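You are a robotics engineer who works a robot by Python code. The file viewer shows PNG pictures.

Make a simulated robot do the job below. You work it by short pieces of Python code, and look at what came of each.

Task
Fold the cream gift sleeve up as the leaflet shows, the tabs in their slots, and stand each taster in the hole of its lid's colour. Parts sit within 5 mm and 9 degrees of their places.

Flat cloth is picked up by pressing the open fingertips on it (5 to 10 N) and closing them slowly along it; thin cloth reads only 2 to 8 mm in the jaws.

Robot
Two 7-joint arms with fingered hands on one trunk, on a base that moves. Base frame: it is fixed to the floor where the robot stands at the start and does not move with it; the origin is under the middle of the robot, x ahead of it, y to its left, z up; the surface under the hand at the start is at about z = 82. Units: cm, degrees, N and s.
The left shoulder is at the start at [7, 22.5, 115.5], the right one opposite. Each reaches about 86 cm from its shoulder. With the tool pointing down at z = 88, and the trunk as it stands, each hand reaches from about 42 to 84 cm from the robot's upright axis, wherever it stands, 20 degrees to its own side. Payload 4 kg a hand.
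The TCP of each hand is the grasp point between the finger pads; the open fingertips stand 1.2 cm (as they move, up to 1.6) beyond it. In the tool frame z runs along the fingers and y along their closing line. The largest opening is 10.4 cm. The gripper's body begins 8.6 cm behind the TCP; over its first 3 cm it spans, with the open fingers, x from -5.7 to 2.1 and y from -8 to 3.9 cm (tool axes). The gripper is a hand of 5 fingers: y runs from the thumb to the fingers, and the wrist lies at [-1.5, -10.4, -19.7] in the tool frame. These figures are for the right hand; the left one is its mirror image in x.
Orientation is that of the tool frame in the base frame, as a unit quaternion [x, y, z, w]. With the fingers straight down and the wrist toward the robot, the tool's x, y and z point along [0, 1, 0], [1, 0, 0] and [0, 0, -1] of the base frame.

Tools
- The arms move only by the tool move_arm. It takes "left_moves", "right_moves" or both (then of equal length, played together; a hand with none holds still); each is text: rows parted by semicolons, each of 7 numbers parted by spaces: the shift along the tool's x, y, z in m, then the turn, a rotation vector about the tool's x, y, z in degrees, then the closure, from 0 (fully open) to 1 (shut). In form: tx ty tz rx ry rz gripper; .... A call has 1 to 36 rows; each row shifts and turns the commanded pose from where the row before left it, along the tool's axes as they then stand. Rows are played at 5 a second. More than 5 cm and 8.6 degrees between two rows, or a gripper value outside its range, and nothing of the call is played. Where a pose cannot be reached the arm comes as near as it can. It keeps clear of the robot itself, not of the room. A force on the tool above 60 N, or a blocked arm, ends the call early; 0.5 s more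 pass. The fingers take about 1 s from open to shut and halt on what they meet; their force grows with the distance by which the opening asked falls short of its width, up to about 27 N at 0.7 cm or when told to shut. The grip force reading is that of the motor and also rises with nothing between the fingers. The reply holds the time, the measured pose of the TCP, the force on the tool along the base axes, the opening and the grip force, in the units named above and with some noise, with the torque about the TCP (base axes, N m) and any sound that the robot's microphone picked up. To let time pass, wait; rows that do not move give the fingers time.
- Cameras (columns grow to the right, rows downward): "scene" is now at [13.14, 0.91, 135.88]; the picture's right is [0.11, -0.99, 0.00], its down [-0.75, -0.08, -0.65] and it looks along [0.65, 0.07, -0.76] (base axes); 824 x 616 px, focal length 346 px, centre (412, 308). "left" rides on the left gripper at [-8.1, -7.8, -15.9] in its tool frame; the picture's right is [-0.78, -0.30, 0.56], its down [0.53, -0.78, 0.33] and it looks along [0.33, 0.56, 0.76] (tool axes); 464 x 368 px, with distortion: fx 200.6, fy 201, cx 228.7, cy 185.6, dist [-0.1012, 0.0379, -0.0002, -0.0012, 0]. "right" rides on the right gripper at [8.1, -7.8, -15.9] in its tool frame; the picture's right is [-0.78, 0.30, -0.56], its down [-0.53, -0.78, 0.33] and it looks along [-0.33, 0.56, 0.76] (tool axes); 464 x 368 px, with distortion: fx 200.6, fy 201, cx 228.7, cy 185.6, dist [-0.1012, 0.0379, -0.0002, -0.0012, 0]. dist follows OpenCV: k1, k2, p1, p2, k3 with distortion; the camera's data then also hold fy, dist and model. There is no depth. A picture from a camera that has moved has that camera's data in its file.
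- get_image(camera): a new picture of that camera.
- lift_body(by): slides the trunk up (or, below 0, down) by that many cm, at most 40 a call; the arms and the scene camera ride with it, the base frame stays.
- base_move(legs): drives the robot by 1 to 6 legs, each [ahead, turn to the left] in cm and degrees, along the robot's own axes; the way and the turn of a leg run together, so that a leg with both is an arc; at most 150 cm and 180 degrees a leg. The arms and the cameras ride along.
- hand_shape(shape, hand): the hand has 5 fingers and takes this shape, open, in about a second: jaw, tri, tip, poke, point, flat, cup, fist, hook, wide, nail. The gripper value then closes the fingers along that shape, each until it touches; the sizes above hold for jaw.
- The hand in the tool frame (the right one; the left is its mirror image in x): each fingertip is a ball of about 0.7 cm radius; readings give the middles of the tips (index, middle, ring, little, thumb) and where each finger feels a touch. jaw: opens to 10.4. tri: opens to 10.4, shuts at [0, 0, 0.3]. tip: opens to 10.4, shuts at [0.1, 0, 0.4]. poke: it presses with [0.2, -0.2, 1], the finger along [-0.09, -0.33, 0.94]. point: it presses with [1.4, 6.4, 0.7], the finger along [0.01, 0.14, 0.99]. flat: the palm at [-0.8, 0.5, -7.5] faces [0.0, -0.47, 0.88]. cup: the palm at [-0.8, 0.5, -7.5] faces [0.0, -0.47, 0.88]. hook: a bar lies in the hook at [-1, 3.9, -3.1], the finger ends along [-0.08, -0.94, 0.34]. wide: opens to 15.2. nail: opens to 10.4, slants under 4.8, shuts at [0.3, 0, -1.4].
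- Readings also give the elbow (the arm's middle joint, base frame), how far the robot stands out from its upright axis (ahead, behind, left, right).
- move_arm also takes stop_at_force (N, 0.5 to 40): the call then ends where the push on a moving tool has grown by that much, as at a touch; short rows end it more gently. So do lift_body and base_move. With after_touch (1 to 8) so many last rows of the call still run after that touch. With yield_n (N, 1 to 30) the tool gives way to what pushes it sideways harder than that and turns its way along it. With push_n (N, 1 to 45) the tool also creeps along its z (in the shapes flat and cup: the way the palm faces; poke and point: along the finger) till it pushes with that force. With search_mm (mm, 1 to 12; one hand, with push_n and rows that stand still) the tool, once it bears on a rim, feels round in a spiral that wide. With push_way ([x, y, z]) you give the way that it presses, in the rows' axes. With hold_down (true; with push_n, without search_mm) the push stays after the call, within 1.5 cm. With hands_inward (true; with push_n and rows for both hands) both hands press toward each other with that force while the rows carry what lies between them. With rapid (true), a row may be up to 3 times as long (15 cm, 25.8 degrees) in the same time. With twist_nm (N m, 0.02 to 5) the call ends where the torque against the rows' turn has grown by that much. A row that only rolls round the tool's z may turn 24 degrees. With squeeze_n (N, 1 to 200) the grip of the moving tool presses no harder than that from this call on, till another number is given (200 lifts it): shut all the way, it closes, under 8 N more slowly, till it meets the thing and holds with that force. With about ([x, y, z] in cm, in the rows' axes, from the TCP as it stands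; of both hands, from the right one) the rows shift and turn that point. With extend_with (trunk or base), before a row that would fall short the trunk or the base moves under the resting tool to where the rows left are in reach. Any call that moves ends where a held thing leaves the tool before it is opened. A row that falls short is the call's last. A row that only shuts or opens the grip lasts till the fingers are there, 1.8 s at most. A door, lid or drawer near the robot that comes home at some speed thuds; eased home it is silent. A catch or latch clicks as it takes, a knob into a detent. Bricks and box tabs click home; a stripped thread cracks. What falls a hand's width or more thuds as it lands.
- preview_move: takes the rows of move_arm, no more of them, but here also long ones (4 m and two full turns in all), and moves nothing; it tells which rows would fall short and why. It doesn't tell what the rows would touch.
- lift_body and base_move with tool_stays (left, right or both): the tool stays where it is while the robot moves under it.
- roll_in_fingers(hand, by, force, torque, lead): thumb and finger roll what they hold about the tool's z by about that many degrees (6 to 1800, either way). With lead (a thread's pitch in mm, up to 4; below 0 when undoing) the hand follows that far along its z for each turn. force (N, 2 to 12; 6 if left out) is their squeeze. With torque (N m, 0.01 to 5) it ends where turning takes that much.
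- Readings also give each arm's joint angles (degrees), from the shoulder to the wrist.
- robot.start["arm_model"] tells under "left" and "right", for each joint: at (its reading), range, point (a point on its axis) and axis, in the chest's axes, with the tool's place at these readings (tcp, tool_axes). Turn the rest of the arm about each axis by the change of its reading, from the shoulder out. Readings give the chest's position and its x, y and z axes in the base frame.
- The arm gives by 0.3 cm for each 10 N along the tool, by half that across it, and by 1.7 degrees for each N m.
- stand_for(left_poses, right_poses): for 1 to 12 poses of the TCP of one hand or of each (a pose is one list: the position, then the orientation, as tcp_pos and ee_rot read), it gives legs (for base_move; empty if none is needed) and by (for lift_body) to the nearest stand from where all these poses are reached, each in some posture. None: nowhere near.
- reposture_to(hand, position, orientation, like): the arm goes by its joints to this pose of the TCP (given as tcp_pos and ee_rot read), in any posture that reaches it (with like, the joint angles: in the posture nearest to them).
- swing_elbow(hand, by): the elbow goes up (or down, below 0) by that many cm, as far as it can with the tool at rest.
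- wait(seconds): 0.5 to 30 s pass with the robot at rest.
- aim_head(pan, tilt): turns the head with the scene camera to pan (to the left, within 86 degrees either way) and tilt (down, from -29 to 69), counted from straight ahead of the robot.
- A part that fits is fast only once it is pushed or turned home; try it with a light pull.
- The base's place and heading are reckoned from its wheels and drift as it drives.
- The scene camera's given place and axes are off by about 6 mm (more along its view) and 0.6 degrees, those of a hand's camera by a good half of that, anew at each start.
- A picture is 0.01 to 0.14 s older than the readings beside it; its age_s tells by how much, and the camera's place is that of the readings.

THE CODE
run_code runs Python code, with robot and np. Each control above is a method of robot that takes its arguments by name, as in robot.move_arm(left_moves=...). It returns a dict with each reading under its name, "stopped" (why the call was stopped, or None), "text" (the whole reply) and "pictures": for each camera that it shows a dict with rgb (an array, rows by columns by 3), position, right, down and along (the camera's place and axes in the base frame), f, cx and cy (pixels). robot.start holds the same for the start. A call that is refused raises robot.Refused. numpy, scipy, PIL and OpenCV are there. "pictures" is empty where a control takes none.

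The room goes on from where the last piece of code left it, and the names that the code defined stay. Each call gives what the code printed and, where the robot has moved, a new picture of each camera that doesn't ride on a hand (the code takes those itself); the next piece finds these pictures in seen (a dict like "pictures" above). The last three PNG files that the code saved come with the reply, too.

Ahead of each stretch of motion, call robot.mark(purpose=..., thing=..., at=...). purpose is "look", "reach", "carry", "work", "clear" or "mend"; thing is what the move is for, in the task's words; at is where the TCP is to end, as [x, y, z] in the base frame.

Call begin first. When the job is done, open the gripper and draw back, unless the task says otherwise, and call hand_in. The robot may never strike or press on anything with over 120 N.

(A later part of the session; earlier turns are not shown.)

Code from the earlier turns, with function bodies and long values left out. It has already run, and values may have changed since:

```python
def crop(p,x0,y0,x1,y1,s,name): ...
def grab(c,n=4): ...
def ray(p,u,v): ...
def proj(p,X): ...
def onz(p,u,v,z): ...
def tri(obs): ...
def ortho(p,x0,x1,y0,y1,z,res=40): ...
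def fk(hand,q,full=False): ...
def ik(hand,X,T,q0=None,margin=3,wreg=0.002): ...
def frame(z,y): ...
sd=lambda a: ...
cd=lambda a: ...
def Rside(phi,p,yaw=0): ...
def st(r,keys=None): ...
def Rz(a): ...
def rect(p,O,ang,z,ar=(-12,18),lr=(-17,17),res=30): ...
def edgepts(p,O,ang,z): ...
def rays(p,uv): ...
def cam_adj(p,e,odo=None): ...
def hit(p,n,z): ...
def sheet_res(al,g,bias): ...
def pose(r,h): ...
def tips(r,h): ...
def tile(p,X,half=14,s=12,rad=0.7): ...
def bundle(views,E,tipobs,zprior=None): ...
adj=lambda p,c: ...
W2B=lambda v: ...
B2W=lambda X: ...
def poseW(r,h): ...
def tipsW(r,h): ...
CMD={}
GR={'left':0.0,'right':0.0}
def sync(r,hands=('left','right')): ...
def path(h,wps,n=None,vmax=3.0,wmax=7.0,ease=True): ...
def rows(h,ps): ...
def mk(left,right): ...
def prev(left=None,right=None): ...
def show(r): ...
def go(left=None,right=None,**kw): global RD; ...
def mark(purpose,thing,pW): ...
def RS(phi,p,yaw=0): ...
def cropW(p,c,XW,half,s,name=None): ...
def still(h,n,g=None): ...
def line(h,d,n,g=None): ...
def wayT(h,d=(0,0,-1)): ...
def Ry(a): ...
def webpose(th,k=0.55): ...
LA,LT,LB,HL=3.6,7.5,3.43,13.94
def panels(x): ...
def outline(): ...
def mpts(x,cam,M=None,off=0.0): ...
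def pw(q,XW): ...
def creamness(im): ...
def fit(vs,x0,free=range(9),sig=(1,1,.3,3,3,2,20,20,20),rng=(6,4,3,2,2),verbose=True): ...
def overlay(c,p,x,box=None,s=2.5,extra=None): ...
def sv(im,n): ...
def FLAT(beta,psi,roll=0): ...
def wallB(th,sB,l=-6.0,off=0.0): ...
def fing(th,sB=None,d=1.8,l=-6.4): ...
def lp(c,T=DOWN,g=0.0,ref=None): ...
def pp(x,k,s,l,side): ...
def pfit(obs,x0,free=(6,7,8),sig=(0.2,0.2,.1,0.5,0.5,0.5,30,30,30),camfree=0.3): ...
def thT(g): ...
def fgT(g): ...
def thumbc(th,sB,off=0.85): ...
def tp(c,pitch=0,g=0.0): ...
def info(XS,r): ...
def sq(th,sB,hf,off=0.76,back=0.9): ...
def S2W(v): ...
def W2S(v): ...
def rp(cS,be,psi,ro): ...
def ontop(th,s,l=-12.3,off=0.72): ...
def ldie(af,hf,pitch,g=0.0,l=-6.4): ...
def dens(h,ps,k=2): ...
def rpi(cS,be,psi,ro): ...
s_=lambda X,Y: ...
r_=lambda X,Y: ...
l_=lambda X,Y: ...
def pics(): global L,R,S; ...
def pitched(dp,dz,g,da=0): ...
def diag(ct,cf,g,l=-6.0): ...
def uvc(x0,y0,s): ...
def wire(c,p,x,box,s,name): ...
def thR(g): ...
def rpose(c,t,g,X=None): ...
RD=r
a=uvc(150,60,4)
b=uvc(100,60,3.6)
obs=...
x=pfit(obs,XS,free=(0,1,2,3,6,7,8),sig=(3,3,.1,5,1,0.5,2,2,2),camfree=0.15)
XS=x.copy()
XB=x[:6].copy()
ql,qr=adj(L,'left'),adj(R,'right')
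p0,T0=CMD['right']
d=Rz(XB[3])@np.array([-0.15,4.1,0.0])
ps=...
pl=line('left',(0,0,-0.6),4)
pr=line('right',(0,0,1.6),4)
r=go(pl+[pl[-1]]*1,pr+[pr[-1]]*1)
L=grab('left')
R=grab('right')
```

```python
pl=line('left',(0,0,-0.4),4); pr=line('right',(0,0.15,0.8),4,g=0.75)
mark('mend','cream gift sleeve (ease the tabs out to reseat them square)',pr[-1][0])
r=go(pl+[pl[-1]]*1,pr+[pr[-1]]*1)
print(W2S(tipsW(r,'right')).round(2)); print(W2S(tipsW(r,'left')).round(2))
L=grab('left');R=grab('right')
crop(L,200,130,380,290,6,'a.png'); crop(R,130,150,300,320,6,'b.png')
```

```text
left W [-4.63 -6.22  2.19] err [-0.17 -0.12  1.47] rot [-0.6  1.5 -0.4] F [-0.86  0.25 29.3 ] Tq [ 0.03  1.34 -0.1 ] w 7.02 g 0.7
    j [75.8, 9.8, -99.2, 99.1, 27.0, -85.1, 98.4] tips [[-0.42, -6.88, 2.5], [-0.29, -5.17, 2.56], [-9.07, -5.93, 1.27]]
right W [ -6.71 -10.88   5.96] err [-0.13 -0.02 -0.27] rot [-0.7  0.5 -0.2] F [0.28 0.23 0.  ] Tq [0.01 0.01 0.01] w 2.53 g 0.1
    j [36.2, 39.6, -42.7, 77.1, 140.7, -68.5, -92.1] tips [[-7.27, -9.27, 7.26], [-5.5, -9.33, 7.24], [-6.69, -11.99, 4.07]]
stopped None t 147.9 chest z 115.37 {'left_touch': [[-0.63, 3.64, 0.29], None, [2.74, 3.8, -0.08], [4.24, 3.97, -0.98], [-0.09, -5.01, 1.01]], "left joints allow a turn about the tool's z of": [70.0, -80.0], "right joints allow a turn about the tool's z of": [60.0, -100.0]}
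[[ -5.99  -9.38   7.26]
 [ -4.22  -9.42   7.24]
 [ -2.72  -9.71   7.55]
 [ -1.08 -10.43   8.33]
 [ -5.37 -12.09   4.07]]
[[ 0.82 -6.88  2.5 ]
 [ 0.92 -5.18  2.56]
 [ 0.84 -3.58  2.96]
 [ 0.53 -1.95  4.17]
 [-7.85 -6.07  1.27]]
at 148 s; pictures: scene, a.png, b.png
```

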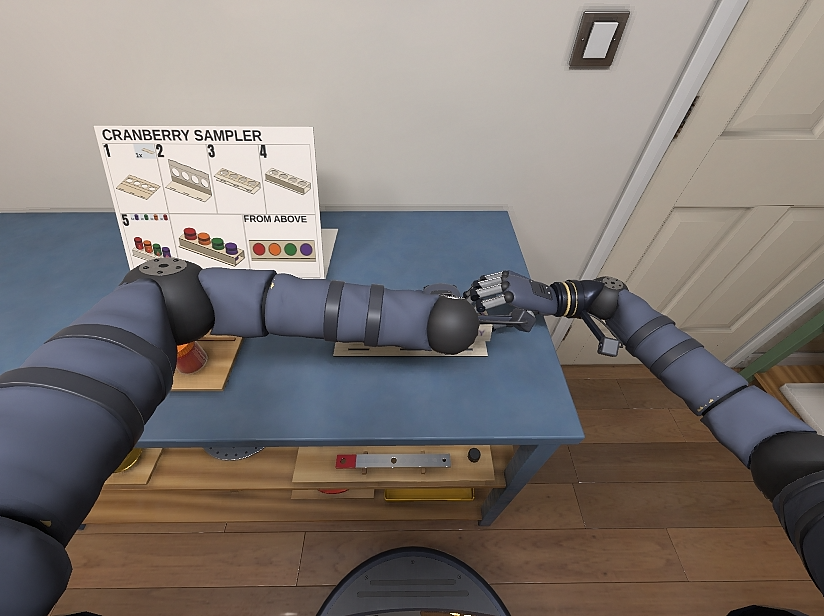

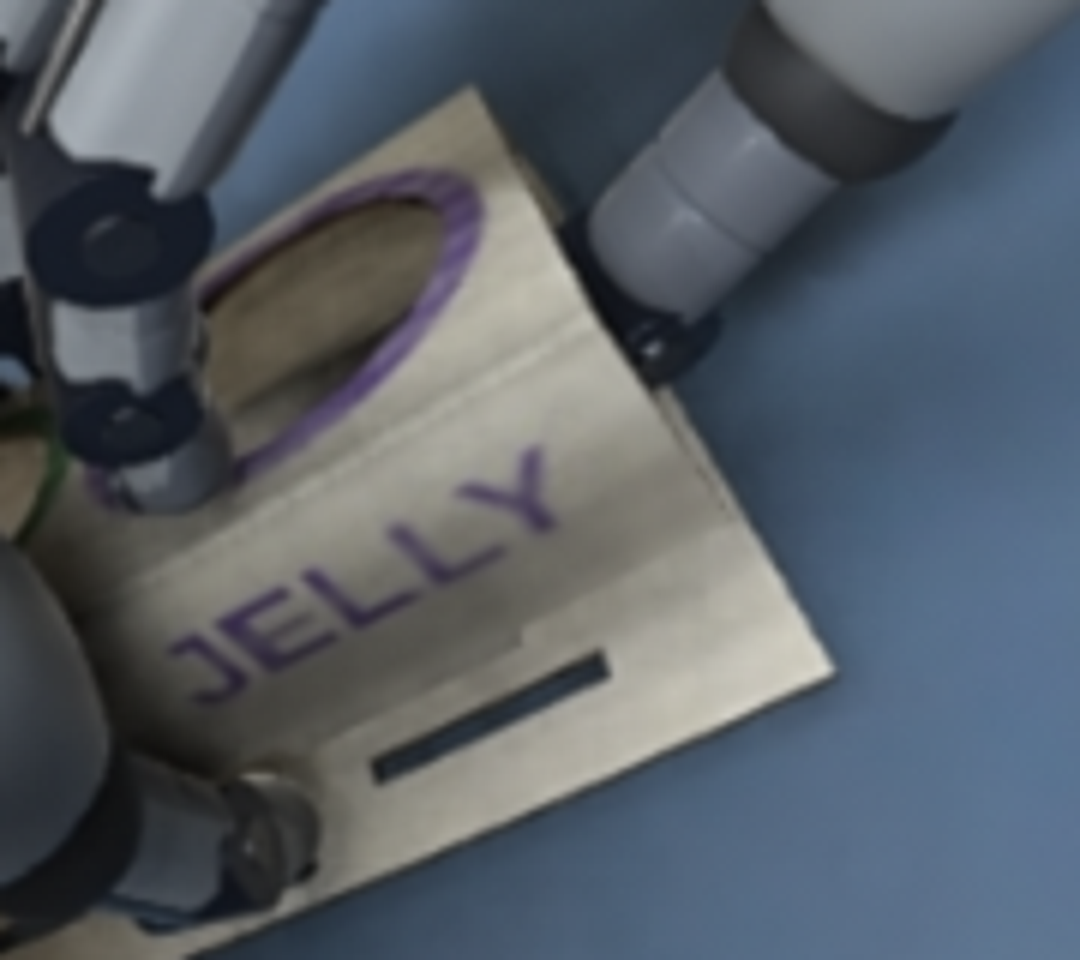

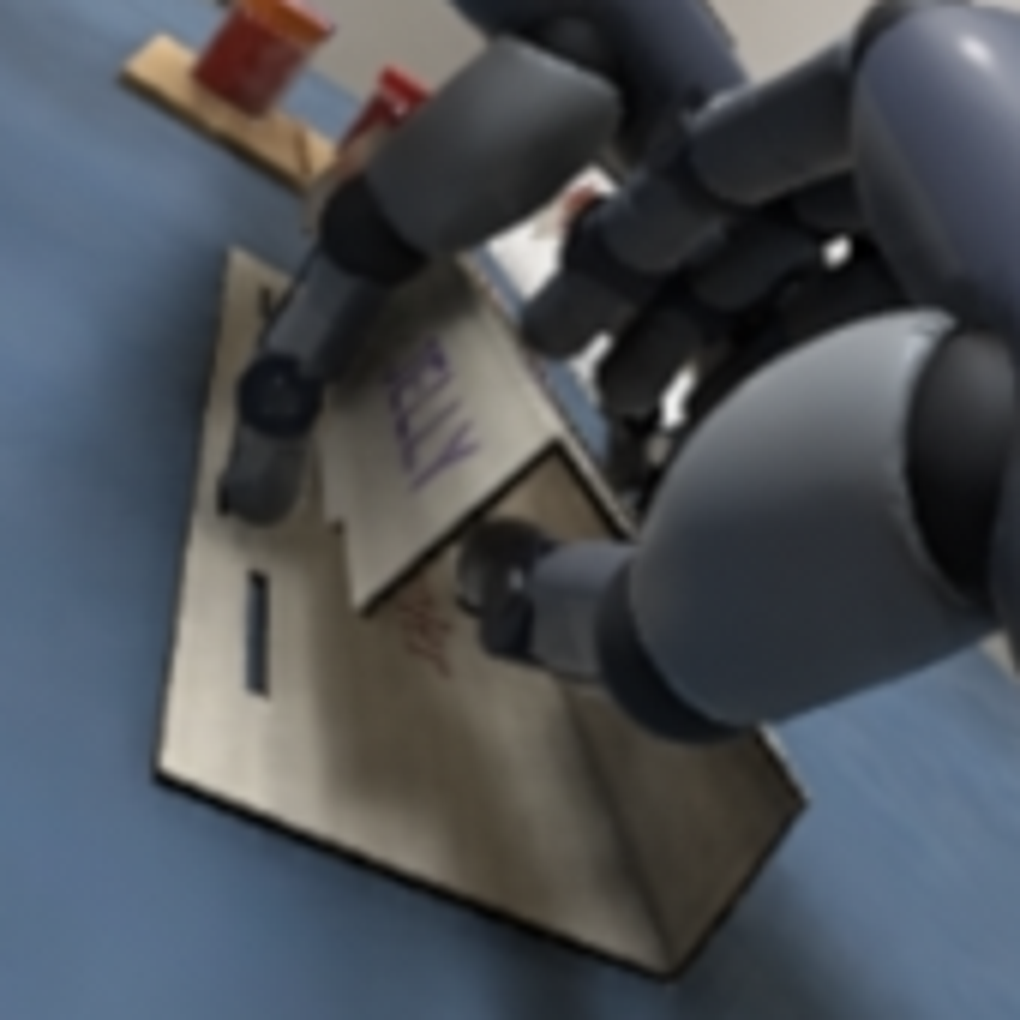

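```python
a=uvc(200,130,6); b=uvc(130,150,6)
obs=[('right',R,(0,-8.8,-HL,1),b(157,766)),('right',R,(3,LB,-HL,-1),b(357,609)),('right',R,(2,LT,-HL,-1),b(556,436)),('right',R,(2,0,-HL,-1),b(808,801)),('right',R,(0,0,-HL,-1),b(668,982)),('right',R,(0,-8.8,HL,1),b(231,245)),
     ('left',L,(0,-8.8,-HL,1),a(835,668)),('left',L,(3,LB,-HL,-1),a(728,522)),('left',L,(2,LT,-HL,-1),a(600,315)),('left',L,(2,0,-HL,-1),a(474,84))]
x0=XS.copy(); x0[2]=0; x0[6:]=[88,72,90]
x=pfit(obs,x0,free=(0,1,2,3,6,7,8),sig=(3,3,.1,5,1,0.5,30,30,30),camfree=0.15)
XS=x.copy(); XB=x[:6].copy(); XB[2]=0
def rep(x):
    print('c2',W2S(pp(x,2,0,-HL,0)),'c3',W2S(pp(x,3,0,-HL,0)),'foot',W2S(pp(x,3,LB,-HL,0)),'wall dir',x[6:].sum())
rep(x)
wire('right',R,x,(130,150,300,320),6,'b.png'); wire('left',L,x,(200,130,380,290),6,'a.png')
print(W2S(tipsW(RD,'right')).round(2)); print(W2S(tipsW(RD,'left')).round(2)); print(RD['left_fingertips'])
ql,qr=adj(L,'left'),adj(R,'right')
for q,f,pts in ((ql,a,[(371,762),(381,786),(603,648),(611,676)]),(qr,b,[(249,570),(268,572),(248,692),(270,697)])):
    for uv in pts: print(W2S(B2W(onz(q,*f(*uv),82.28))))
```

```text
pfit [ -1.04   0.04  -0.03  -0.55   0.     0.    90.97  66.28 100.81] cam [ 0.02 -0.01  0.02  0.02  0.01 -0.01] res [ 0.8 -0.3 -0.8  1.   0.3 -0.4 -0.1 -1.1 -1.   0.5  0.3 -0.  -0.2  0.4  1.2 -0.5 -0.5 -0.2 -0.   0.1]
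c2 [ -0.06 -13.94   3.7 ] c3 [ -6.98 -13.94   6.61] foot [ -7.69 -13.94   3.25] wall dir 258.05778435272975
[[ -6.13  -9.37   7.26]
 [ -4.36  -9.42   7.24]
 [ -2.87  -9.72   7.55]
 [ -1.23 -10.45   8.33]
 [ -5.53 -12.08   4.07]]
[[ 0.69 -6.91  2.5 ]
 [ 0.8  -5.21  2.56]
 [ 0.73 -3.62  2.96]
 [ 0.43 -1.99  4.17]
 [-7.97 -6.05  1.27]]
[[-0.66, 4.2, 0.44], [1.04, 4.34, 0.38], [2.63, 4.36, -0.04], [4.25, 4.3, -1.3], [0.31, -4.53, 0.13]]
[-7.27 -7.55  0.28]
[-7.66 -7.6   0.28]
[ -7.23 -11.41   0.28]
[ -7.64 -11.35   0.28]
[-7.63 -7.83  0.28]
[-7.23 -7.55  0.28]
[ -7.57 -11.54   0.28]
[ -7.19 -11.41   0.28]
at 148 s; pictures: b.png, a.png
```

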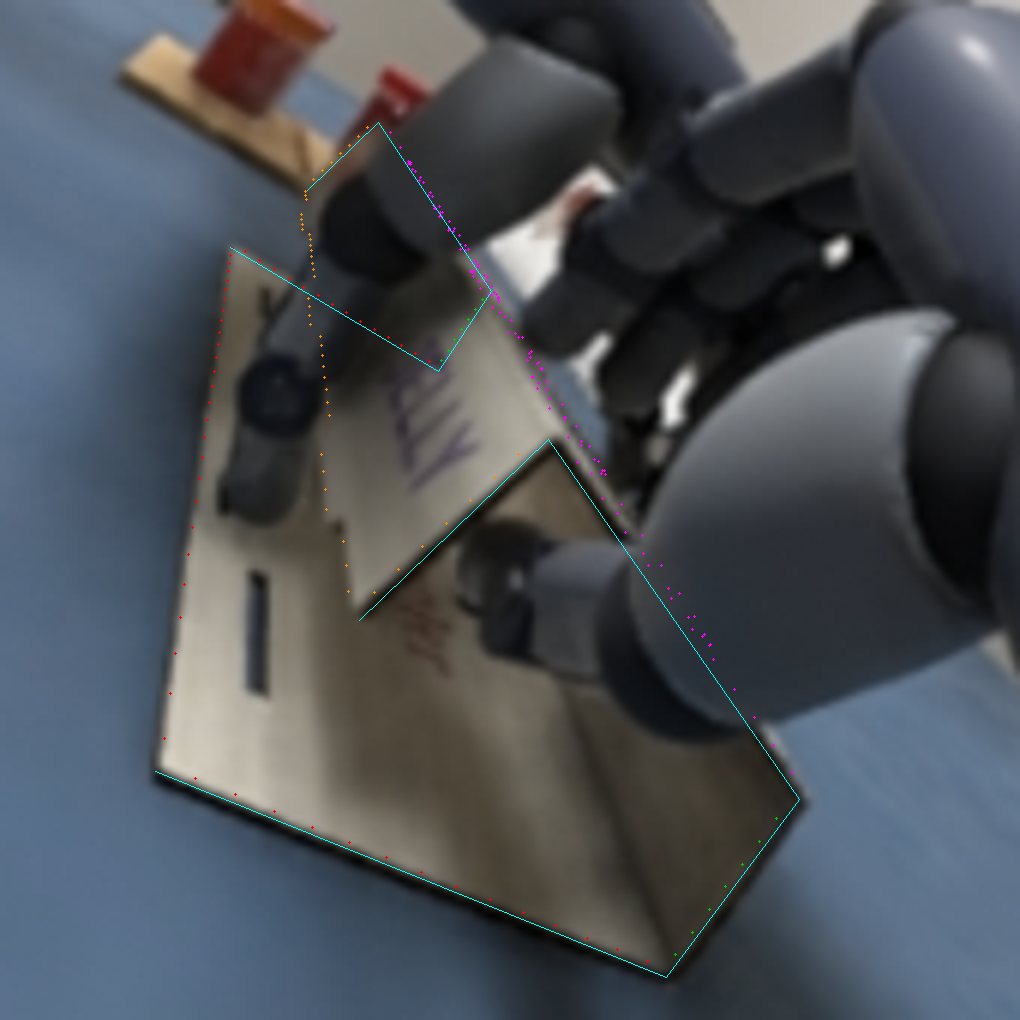

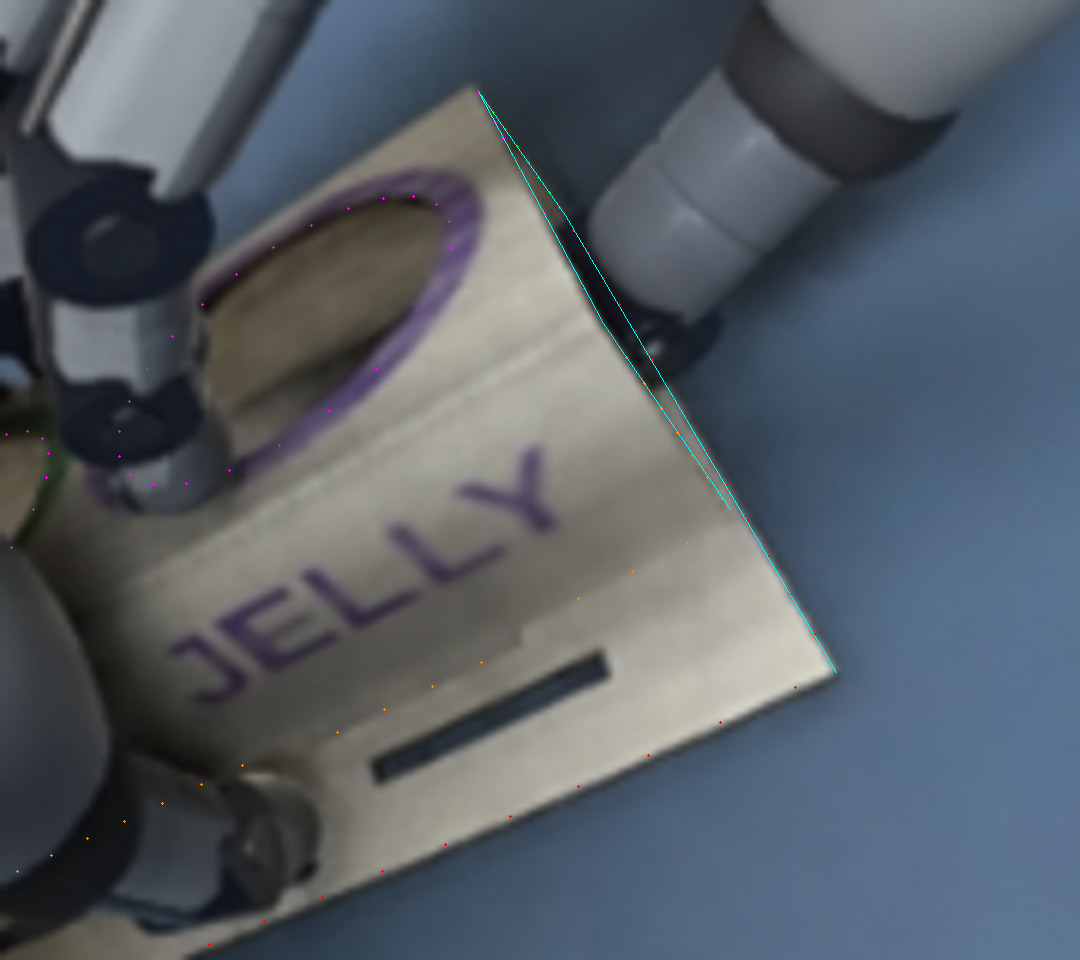

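```python
IXR=np.array(RD['right_fingertips'][0]); print(IXR)
eR=poseW(RD,'right')[0]-CMD['right'][0]
def ipose(c,t,g=None):
    t=np.radians(t); T=Rz(XB[3])@np.array([[-1,0,0],[0,np.sin(t),np.cos(t)],[0,np.cos(t),-np.sin(t)]]).T
    return (S2W(c)-T@IXR-eR,T,GR['right'] if g is None else g)
def icen(phi,l,s=6.7,t1=90.5,r=0.82):
    c2=np.array([LA*np.cos(np.radians(t1)),0.14+LA*np.sin(np.radians(t1))]); ph=np.radians(phi)
    c=c2+s*np.array([-np.cos(ph),np.sin(ph)])+r*np.array([np.sin(ph),np.cos(ph)])
    return np.array([c[0],l,c[1]])
for ph in (22.7,15,7,1.8,0): print(ph,icen(ph,-11.3))
wps=[ipose(icen(23.5,-11.0,s=6.85),45),ipose(icen(19,-11.3,s=6.8),47),ipose(icen(13,-11.3,s=6.8),47),ipose(icen(7,-11.3,s=6.8),47)]
ps=[wps[0]]; ps=dens('right',wps,2)
print(prev(None,ps)['text'][:60])
mark('mend','cream gift sleeve (lower the top, walls upright)',ps[-1][0])
r=go(None,ps+[ps[-1]],stop_at_force=16)
print(W2S(tipsW(r,'right')).round(2)); print(W2S(tipsW(r,'left')).round(2))
L=grab('left');R=grab('right')
crop(L,200,130,380,290,6,'a.png'); crop(R,130,130,300,300,6,'b.png')
```

```text
[0.57 2.02 0.45]
22.7 [ -5.9  -11.3    7.08]
15 [ -6.29 -11.3    6.27]
7 [ -6.58 -11.3    5.37]
1.8 [ -6.7  -11.3    4.77]
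0 [ -6.73 -11.3    4.56]
every row is in reach
right fingertips at the last pose, as now bent (base frame): [[66.2, -27.8, 87.5], [67.8, -27.3, 87.4], [69.4, -27.1, 87.8], [71.2, -27.4, 88.7], [67.6, -30.6, 84.8]]
every row is in reach
right fingertips at the last pose, as 
left W [-4.62 -6.21  2.19] err [-0.15 -0.1   1.47] rot [-0.6  1.6 -0.4] F [-0.76  0.95 28.4 ] Tq [-0.01  1.31 -0.03] w 7.06 g 0.4
    j [75.6, 9.9, -99.3, 99.0, 26.9, -84.9, 98.4] tips [[-0.4, -6.85, 2.49], [-0.13, -5.08, 2.56], [-9.06, -5.91, 1.27]]
right W [ -7.27 -13.01   4.35] err [-0.11 -0.06 -0.25] rot [-0.6  0.7 -0.2] F [ 0.7 -0.1  2.4] Tq [0.01 0.05 0.  ] w 2.41 g 0.1
    j [37.9, 43.9, -45.9, 80.1, 135.4, -66.2, -88.5] tips [[-7.8, -11.21, 5.39], [-6.03, -11.29, 5.37], [-7.26, -14.4, 2.66]]
stopped None t 150.6 chest z 115.65 {'left_touch': [[-0.6, 3.63, 0.33], None, None, [4.22, 3.95, -0.98], [-0.14, -4.85, 0.94]], 'right_touch': [[0.77, 1.72, 1.03], None, None, None, None], "right joints allow a turn about the tool's z of": [50.0, -110.0]}
[[ -6.65 -11.32   5.39]
 [ -4.88 -11.38   5.37]
 [ -3.38 -11.64   5.72]
 [ -1.75 -12.25   6.6 ]
 [ -6.08 -14.5    2.66]]
[[ 0.71 -6.89  2.49]
 [ 0.97 -5.12  2.56]
 [ 0.74 -3.6   2.96]
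 [ 0.45 -1.97  4.18]
 [-7.95 -6.03  1.27]]
at 151 s; pictures: scene, a.png, b.png
```

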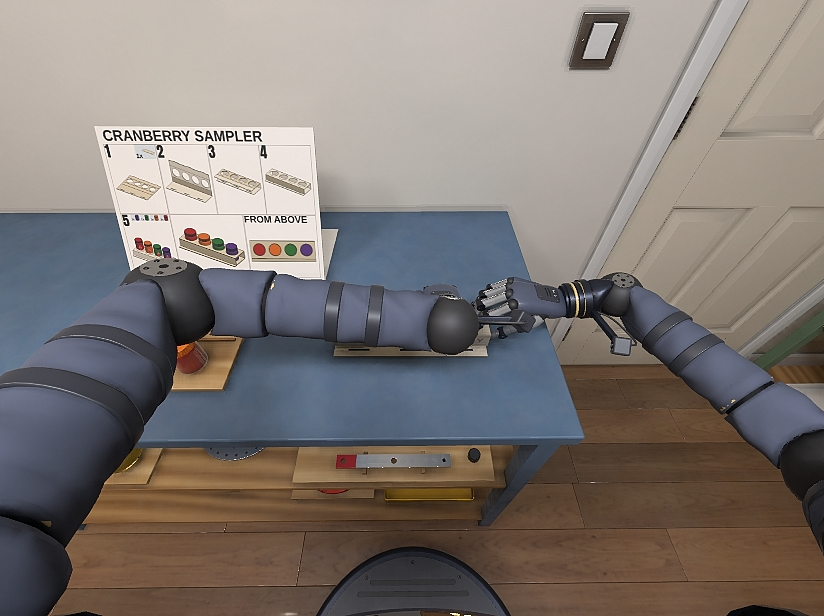

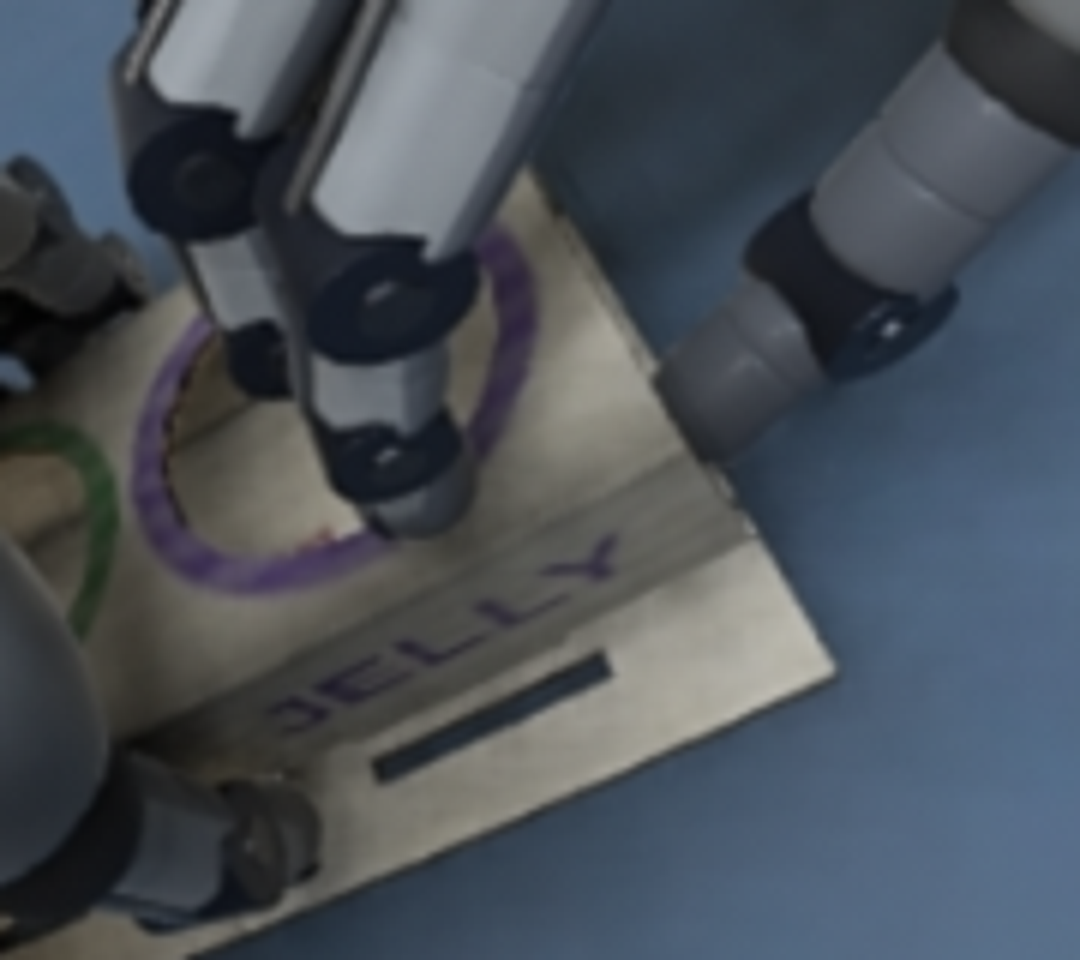

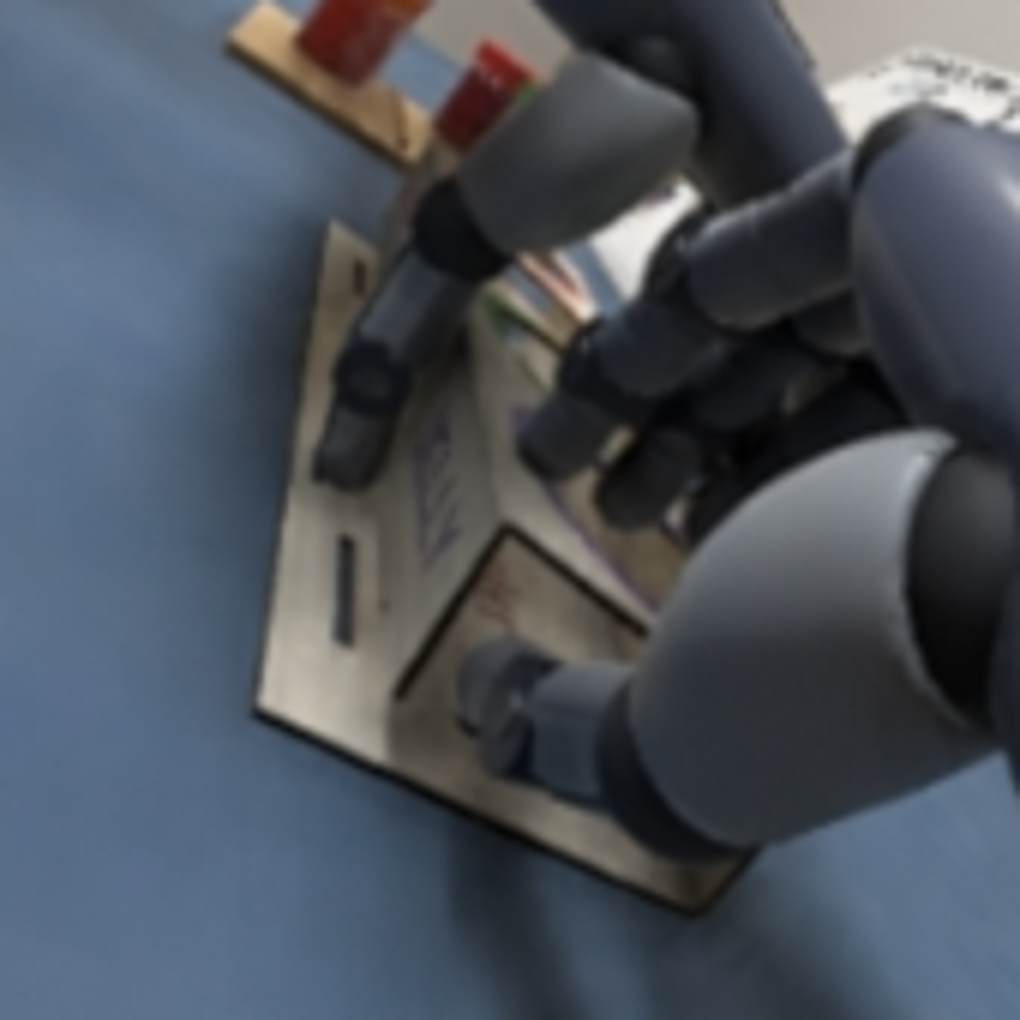

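```python
a=uvc(200,130,6); b=uvc(130,130,6)
obs=[('right',R,(0,-8.8,-HL,1),b(254,706)),('right',R,(3,LB,-HL,-1),b(391,693)),('right',R,(2,LT,-HL,-1),b(503,521)),('right',R,(0,0,-HL,-1),b(699,916)),('right',R,(0,-8.8,HL,1),b(333,219)),
     ('left',L,(0,-8.8,-HL,1),a(835,668)),('left',L,(3,LB,-HL,-1),a(752,535)),('left',L,(2,LT,-HL,-1),a(697,448))]
x0=XS.copy(); x0[2]=0; x0[6:]=[90,83,97]
x=pfit(obs,x0,free=(0,1,2,3,6,7,8),sig=(.1,.1,.05,.3,1,0.5,30,30,30),camfree=0.15)
XS=x.copy(); XB=x[:6].copy(); XB[2]=0
rep(x)
wire('right',R,x,(160,190,270,300),9,'b.png'); wire('left',L,x,(230,150,350,270),8,'a.png')
print(RD['left_fingertips'])
```

```text
pfit [ -1.03   0.03   0.01  -0.52   0.     0.    93.64  78.65 107.8 ] cam [-0.02 -0.21  0.04  0.06 -0.02 -0.03] res [ 0.9 -0.4 -0.6  1.1 -0.7 -1.1 -2.   0.6 -0.3  0.1  0.2 -0.1  0.3 -0.4 -1.2 -0.3]
c2 [ -0.23 -13.94   3.74] c3 [ -7.66 -13.94   4.75] foot [ -7.06 -13.94   1.37] wall dir 280.08599508819117
[[-0.66, 4.2, 0.44], [1.11, 4.49, 0.41], [2.63, 4.36, -0.04], [4.25, 4.3, -1.3], [0.31, -4.53, 0.13]]
at 151 s; pictures: b.png, a.png
```

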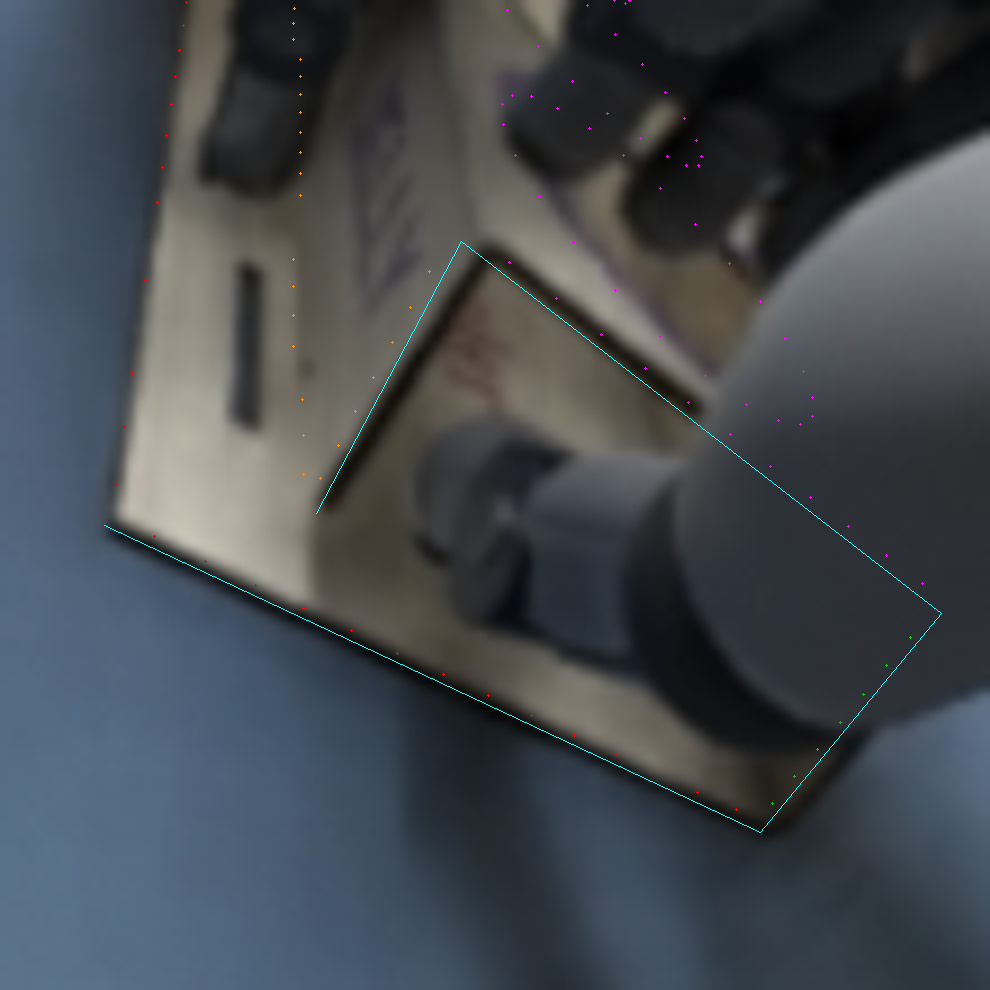

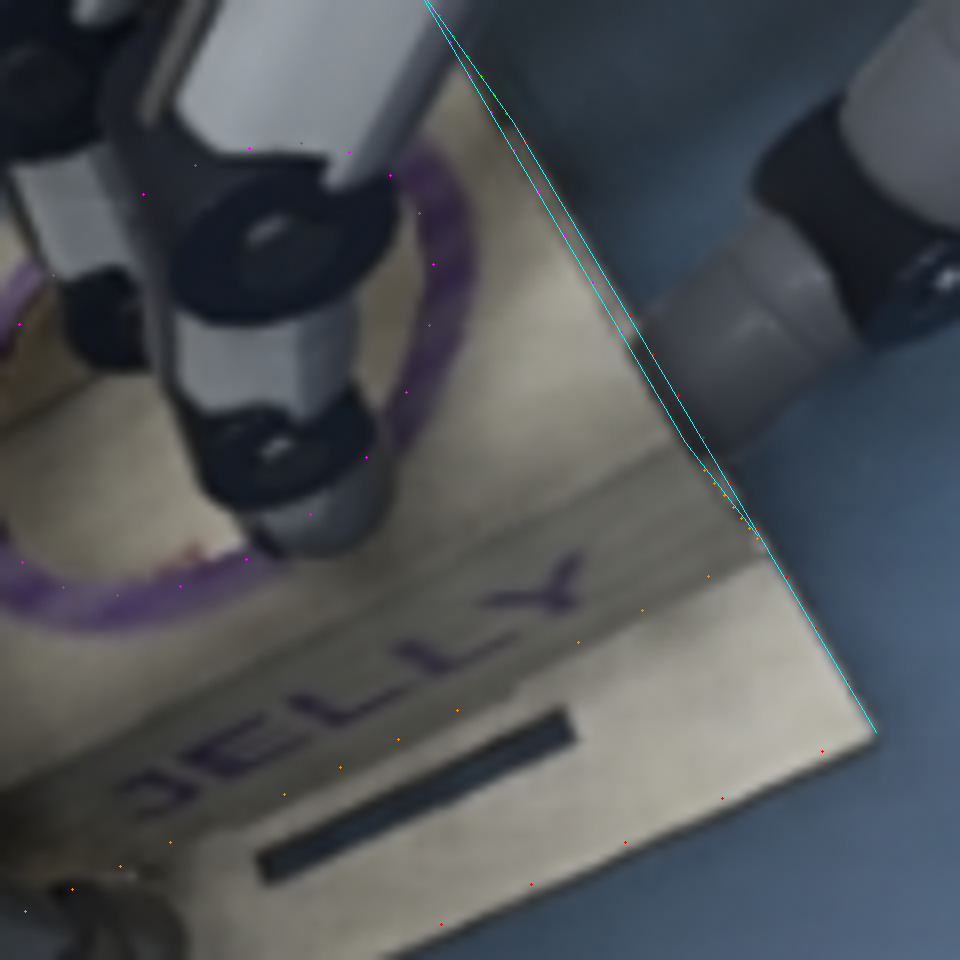

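```python
ps=line('right',(0.06,0,-1.35),5)
mark('mend','cream gift sleeve (pin it by its top)',ps[-1][0])
r=go(None,ps+[ps[-1]]*2)
print(r['right_mean force']); print(W2S(tipsW(r,'right')).round(2)); print(W2S(tipsW(r,'left')).round(2))
L=grab('left');R=grab('right')
crop(L,230,150,350,270,8,'a.png'); crop(R,160,180,280,300,9,'b.png')
```

```text
left W [-4.63 -6.2   2.2 ] err [-0.16 -0.1   1.48] rot [-0.6  1.5 -0.4] F [-0.16  0.88 27.6 ] Tq [ 0.02  1.38 -0.06] w 7.06 g 0.5
    j [75.6, 9.9, -99.3, 99.0, 26.9, -84.9, 98.4] tips [[-0.41, -6.86, 2.51], [-0.14, -5.09, 2.57], [-9.06, -5.91, 1.28]]
right W [ -7.18 -13.21   3.44] err [-0.08 -0.25  0.19] rot [-0.4  0.7 -0.3] F [-1.07 -1.15  6.5 ] Tq [0.13 0.05 0.  ] w 2.54 g 0.1
    j [37.1, 43.1, -45.6, 78.6, 135.4, -67.0, -90.0] tips [[-7.72, -11.27, 4.66], [-5.94, -11.49, 4.46], [-7.18, -14.58, 1.74]]
stopped None t 152.1 chest z 115.66 {'left_mean force': [-0.38, 1.01, 28.21], 'left_touch': [[-0.65, 3.7, 0.25], None, [2.71, 3.8, -0.1], [4.16, 3.91, -0.85], [-0.15, -4.88, 1.07]], 'right_mean force': [0.73, -1.8, 6.46], 'right_touch': [[0.89, 2.05, 0.97], None, None, None, None], "right joints allow a turn about the tool's z of": [60.0, -110.0]}
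[0.73, -1.8, 6.46]
[[ -6.59 -11.36   4.66]
 [ -4.8  -11.56   4.46]
 [ -3.31 -11.83   4.82]
 [ -1.68 -12.45   5.69]
 [ -6.01 -14.67   1.74]]
[[ 0.68 -6.88  2.51]
 [ 0.94 -5.11  2.57]
 [ 0.72 -3.58  2.97]
 [ 0.43 -1.95  4.18]
 [-7.98 -6.01  1.28]]
at 152 s; pictures: scene, a.png, b.png
```

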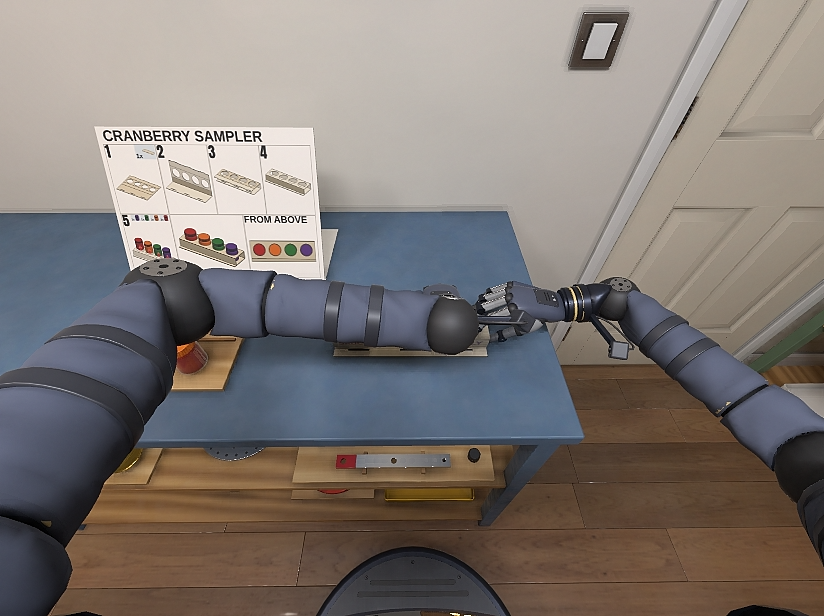

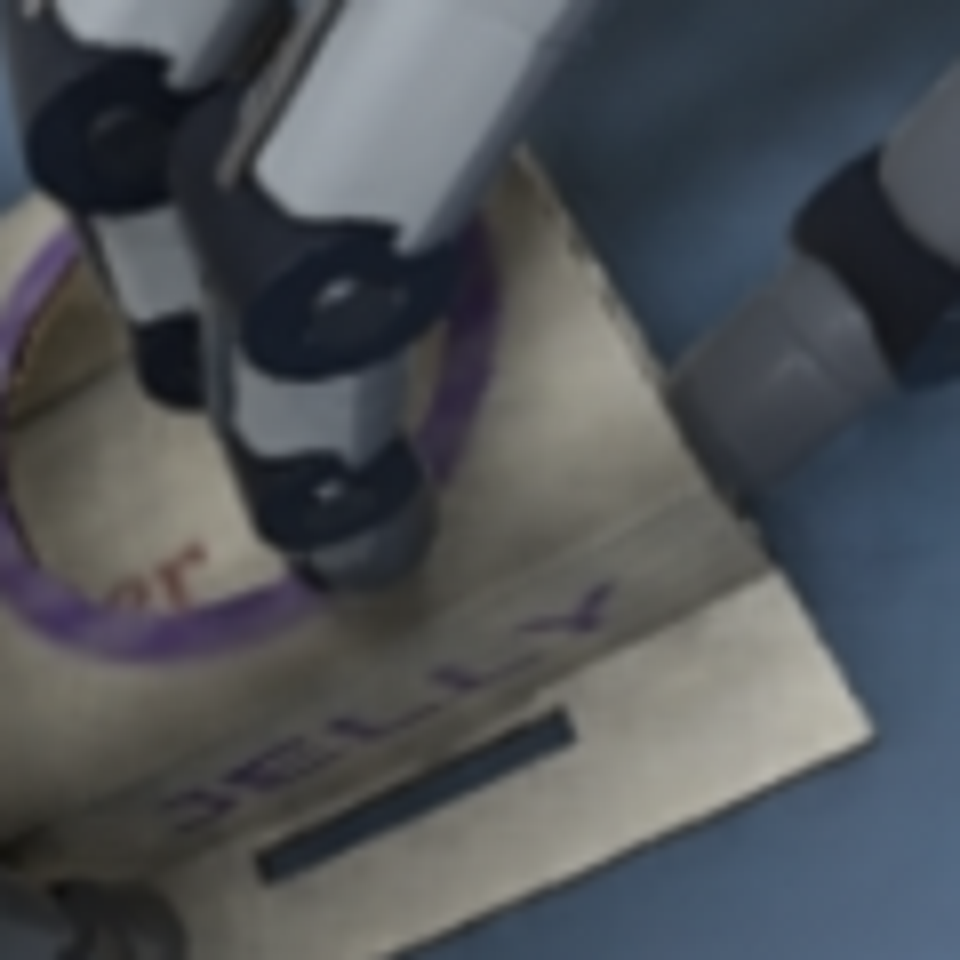

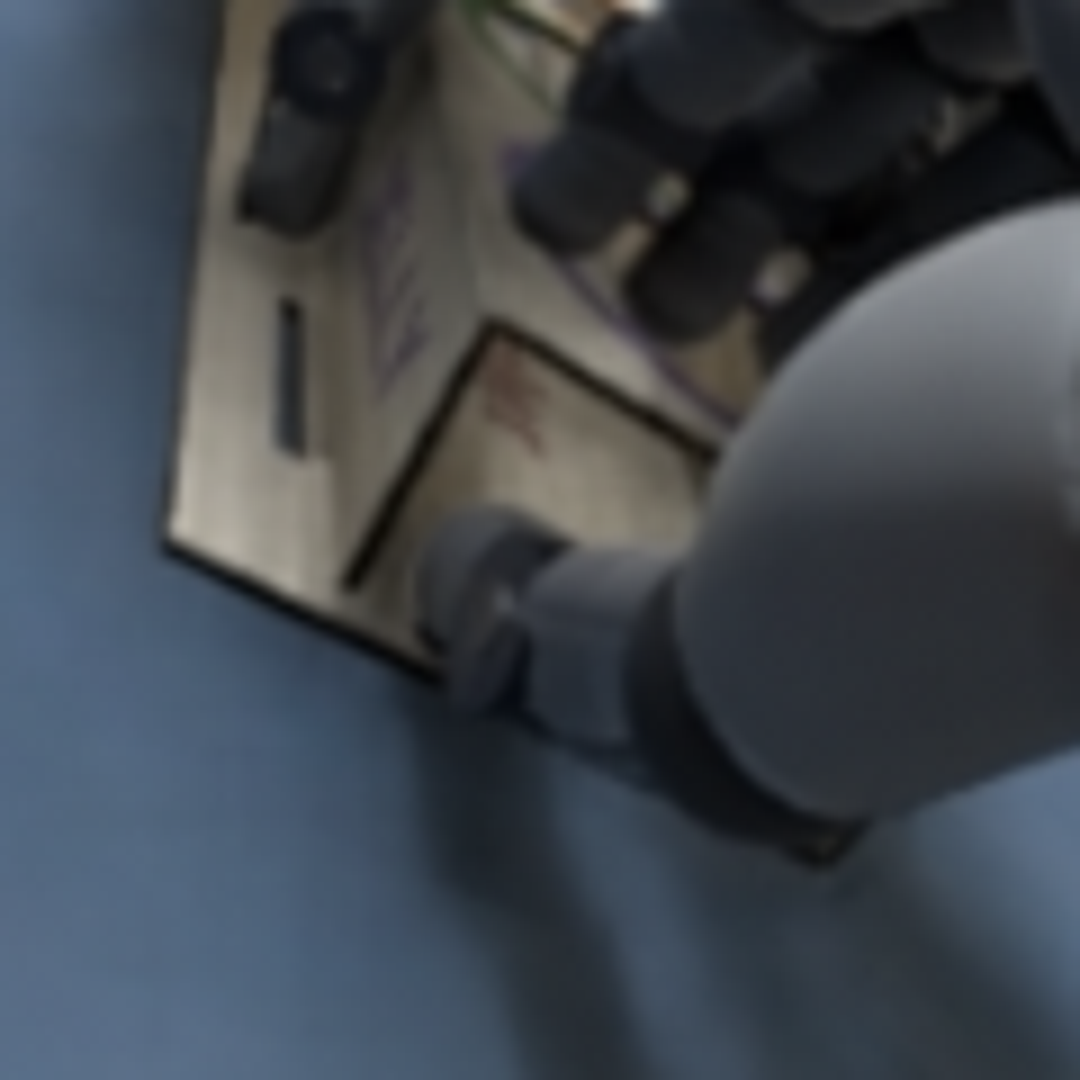

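```python
a=uvc(230,150,8); b=uvc(160,180,9)
obs=[('right',R,(0,-8.8,-HL,1),b(165,537)),('right',R,(3,LB,-HL,-1),b(342,584)),('right',R,(2,LT,-HL,-1),b(488,316)),('right',R,(0,0,-HL,-1),b(823,870)),
     ('left',L,(0,-8.8,-HL,1),a(877,735)),('left',L,(3,LB,-HL,-1),a(775,570)),('left',L,(2,LT,-HL,-1),a(718,483))]
x0=XS.copy(); x0[2]=0; x0[6:]=[92,86,100]
x=pfit(obs,x0,free=(0,1,2,3,6,7,8),sig=(.1,.1,.05,.2,1,0.5,30,30,30),camfree=0.25)
XS=x.copy(); XB=x[:6].copy(); XB[2]=0
rep(x)
ql=adj(L,'left')
for uv in [(540,697),(562,705),(577,740),(877,735)]: print(W2S(B2W(onz(ql,*a(*uv),82.28))))
print(RD['left_fingertips'],CMD['left'][0],poseW(RD,'left'))
```

```text
pfit [ -1.04   0.01  -0.01  -0.51   0.     0.    92.54  86.22 104.66] cam [ 0.08 -0.29  0.1   0.2  -0.04 -0.08] res [ 0.9 -0.5 -0.5  0.9 -0.4 -1.  -1.4  0.2  0.1 -0.1  0.4 -0.5 -0.6 -0.2]
c2 [ -0.16 -13.94   3.73] c3 [ -7.66 -13.94   3.89] foot [ -6.86 -13.94   0.56] wall dir 283.4269495360275
[ -7.07 -11.15   0.28]
[ -7.25 -11.33   0.28]
[ -7.66 -11.32   0.28]
[ -8.87 -13.91   0.28]
[[-0.66, 4.2, 0.44], [1.11, 4.49, 0.41], [2.63, 4.36, -0.04], [4.25, 4.3, -1.3], [0.31, -4.53, 0.13]] [-4.46 -6.1   0.72] (array([-4.63, -6.2 ,  2.2 ]), array([[-0.  ,  0.98,  0.17],
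       [ 1.  ,  0.  , -0.01],
       [-0.01,  0.17, -0.98]]))
at 152 s; pictures: none, as the robot has not moved
```

```python
w=diag((-8.5+0.13,1.42+0.06),(0.76+0.13,2.95+0.06),0.255,l=-6.1)
print(w[0],CMD['left'][0])
p0,T0=CMD['left']
w1=(p0+[0,0,0.6],T0,0.255); w2=(np.array([p0[0]-0.05,w[0][1],2.1]),w[1],0.255)
pl=[(p0,T0,GR['left']),w1,w2,w,w,w]
pr=line('right',(0,0.1,-0.35),2)
mark('mend','cream gift sleeve (let the tabs slide to their slots)',w[0])
r=go(pl,pr)
print(r['left_fingertips']); print(W2S(tipsW(r,'right')).round(2)); print(W2S(tipsW(r,'left')).round(2))
L=grab('left');R=grab('right')
crop(L,230,150,350,270,8,'a.png'); crop(R,160,180,280,300,9,'b.png')
```

```text
sep 9.39 pitch -10.3
[-4.87 -6.06  2.75] [-4.46 -6.1   0.72]
left W [-5.02 -5.96  2.67] err [-0.15  0.1  -0.08] rot [-0.1 -0.1  0. ] F [ 1.41 -0.52 -0.1 ] Tq [-0.03  0.04  0.02] w 7.77 g 0.1
    j [76.0, 10.6, -99.2, 100.9, 26.7, -85.8, 97.9] tips [[-0.43, -6.59, 3.11], [-0.46, -4.91, 3.11], [-9.71, -5.68, 1.61]]
right W [ -7.01 -13.13   3.36] err [ 0.08 -0.27  0.46] rot [0.2 0.8 0. ] F [-1.44 -3.12 13.6 ] Tq [0.3  0.14 0.04] w 2.43 g 0.1
    j [37.0, 42.8, -45.4, 78.2, 135.8, -67.4, -90.3] tips [[-7.53, -11.18, 4.49], [-5.78, -11.42, 4.4], [-7.0, -14.49, 1.65]]
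stopped None t 153.8 chest z 115.52 {'left_mean force': [2.14, 1.21, -1.02], 'left_touch': [[-0.7, 4.07, -0.24], [1.15, 4.0, 0.13], None, None, None], 'right_mean force': [-1.05, -3.43, 13.17], 'right_touch': [[0.99, 2.16, 1.12], None, None, None, None], "left joints allow a turn about the tool's z of": [70.0, -100.0], "right joints allow a turn about the tool's z of": [60.0, -110.0]}
[[-0.59, 4.6, 0.4], [1.09, 4.56, 0.39], [2.63, 4.65, -0.01], [4.2, 4.6, -1.39], [0.24, -4.8, 0.2]]
[[ -6.39 -11.24   4.49]
 [ -4.64 -11.47   4.4 ]
 [ -3.15 -11.73   4.75]
 [ -1.52 -12.35   5.62]
 [ -5.84 -14.55   1.65]]
[[ 0.66 -6.59  3.11]
 [ 0.62 -4.91  3.11]
 [ 0.63 -3.37  3.52]
 [ 0.34 -1.8   4.86]
 [-8.62 -5.77  1.61]]
at 154 s; pictures: scene, a.png, b.png
```

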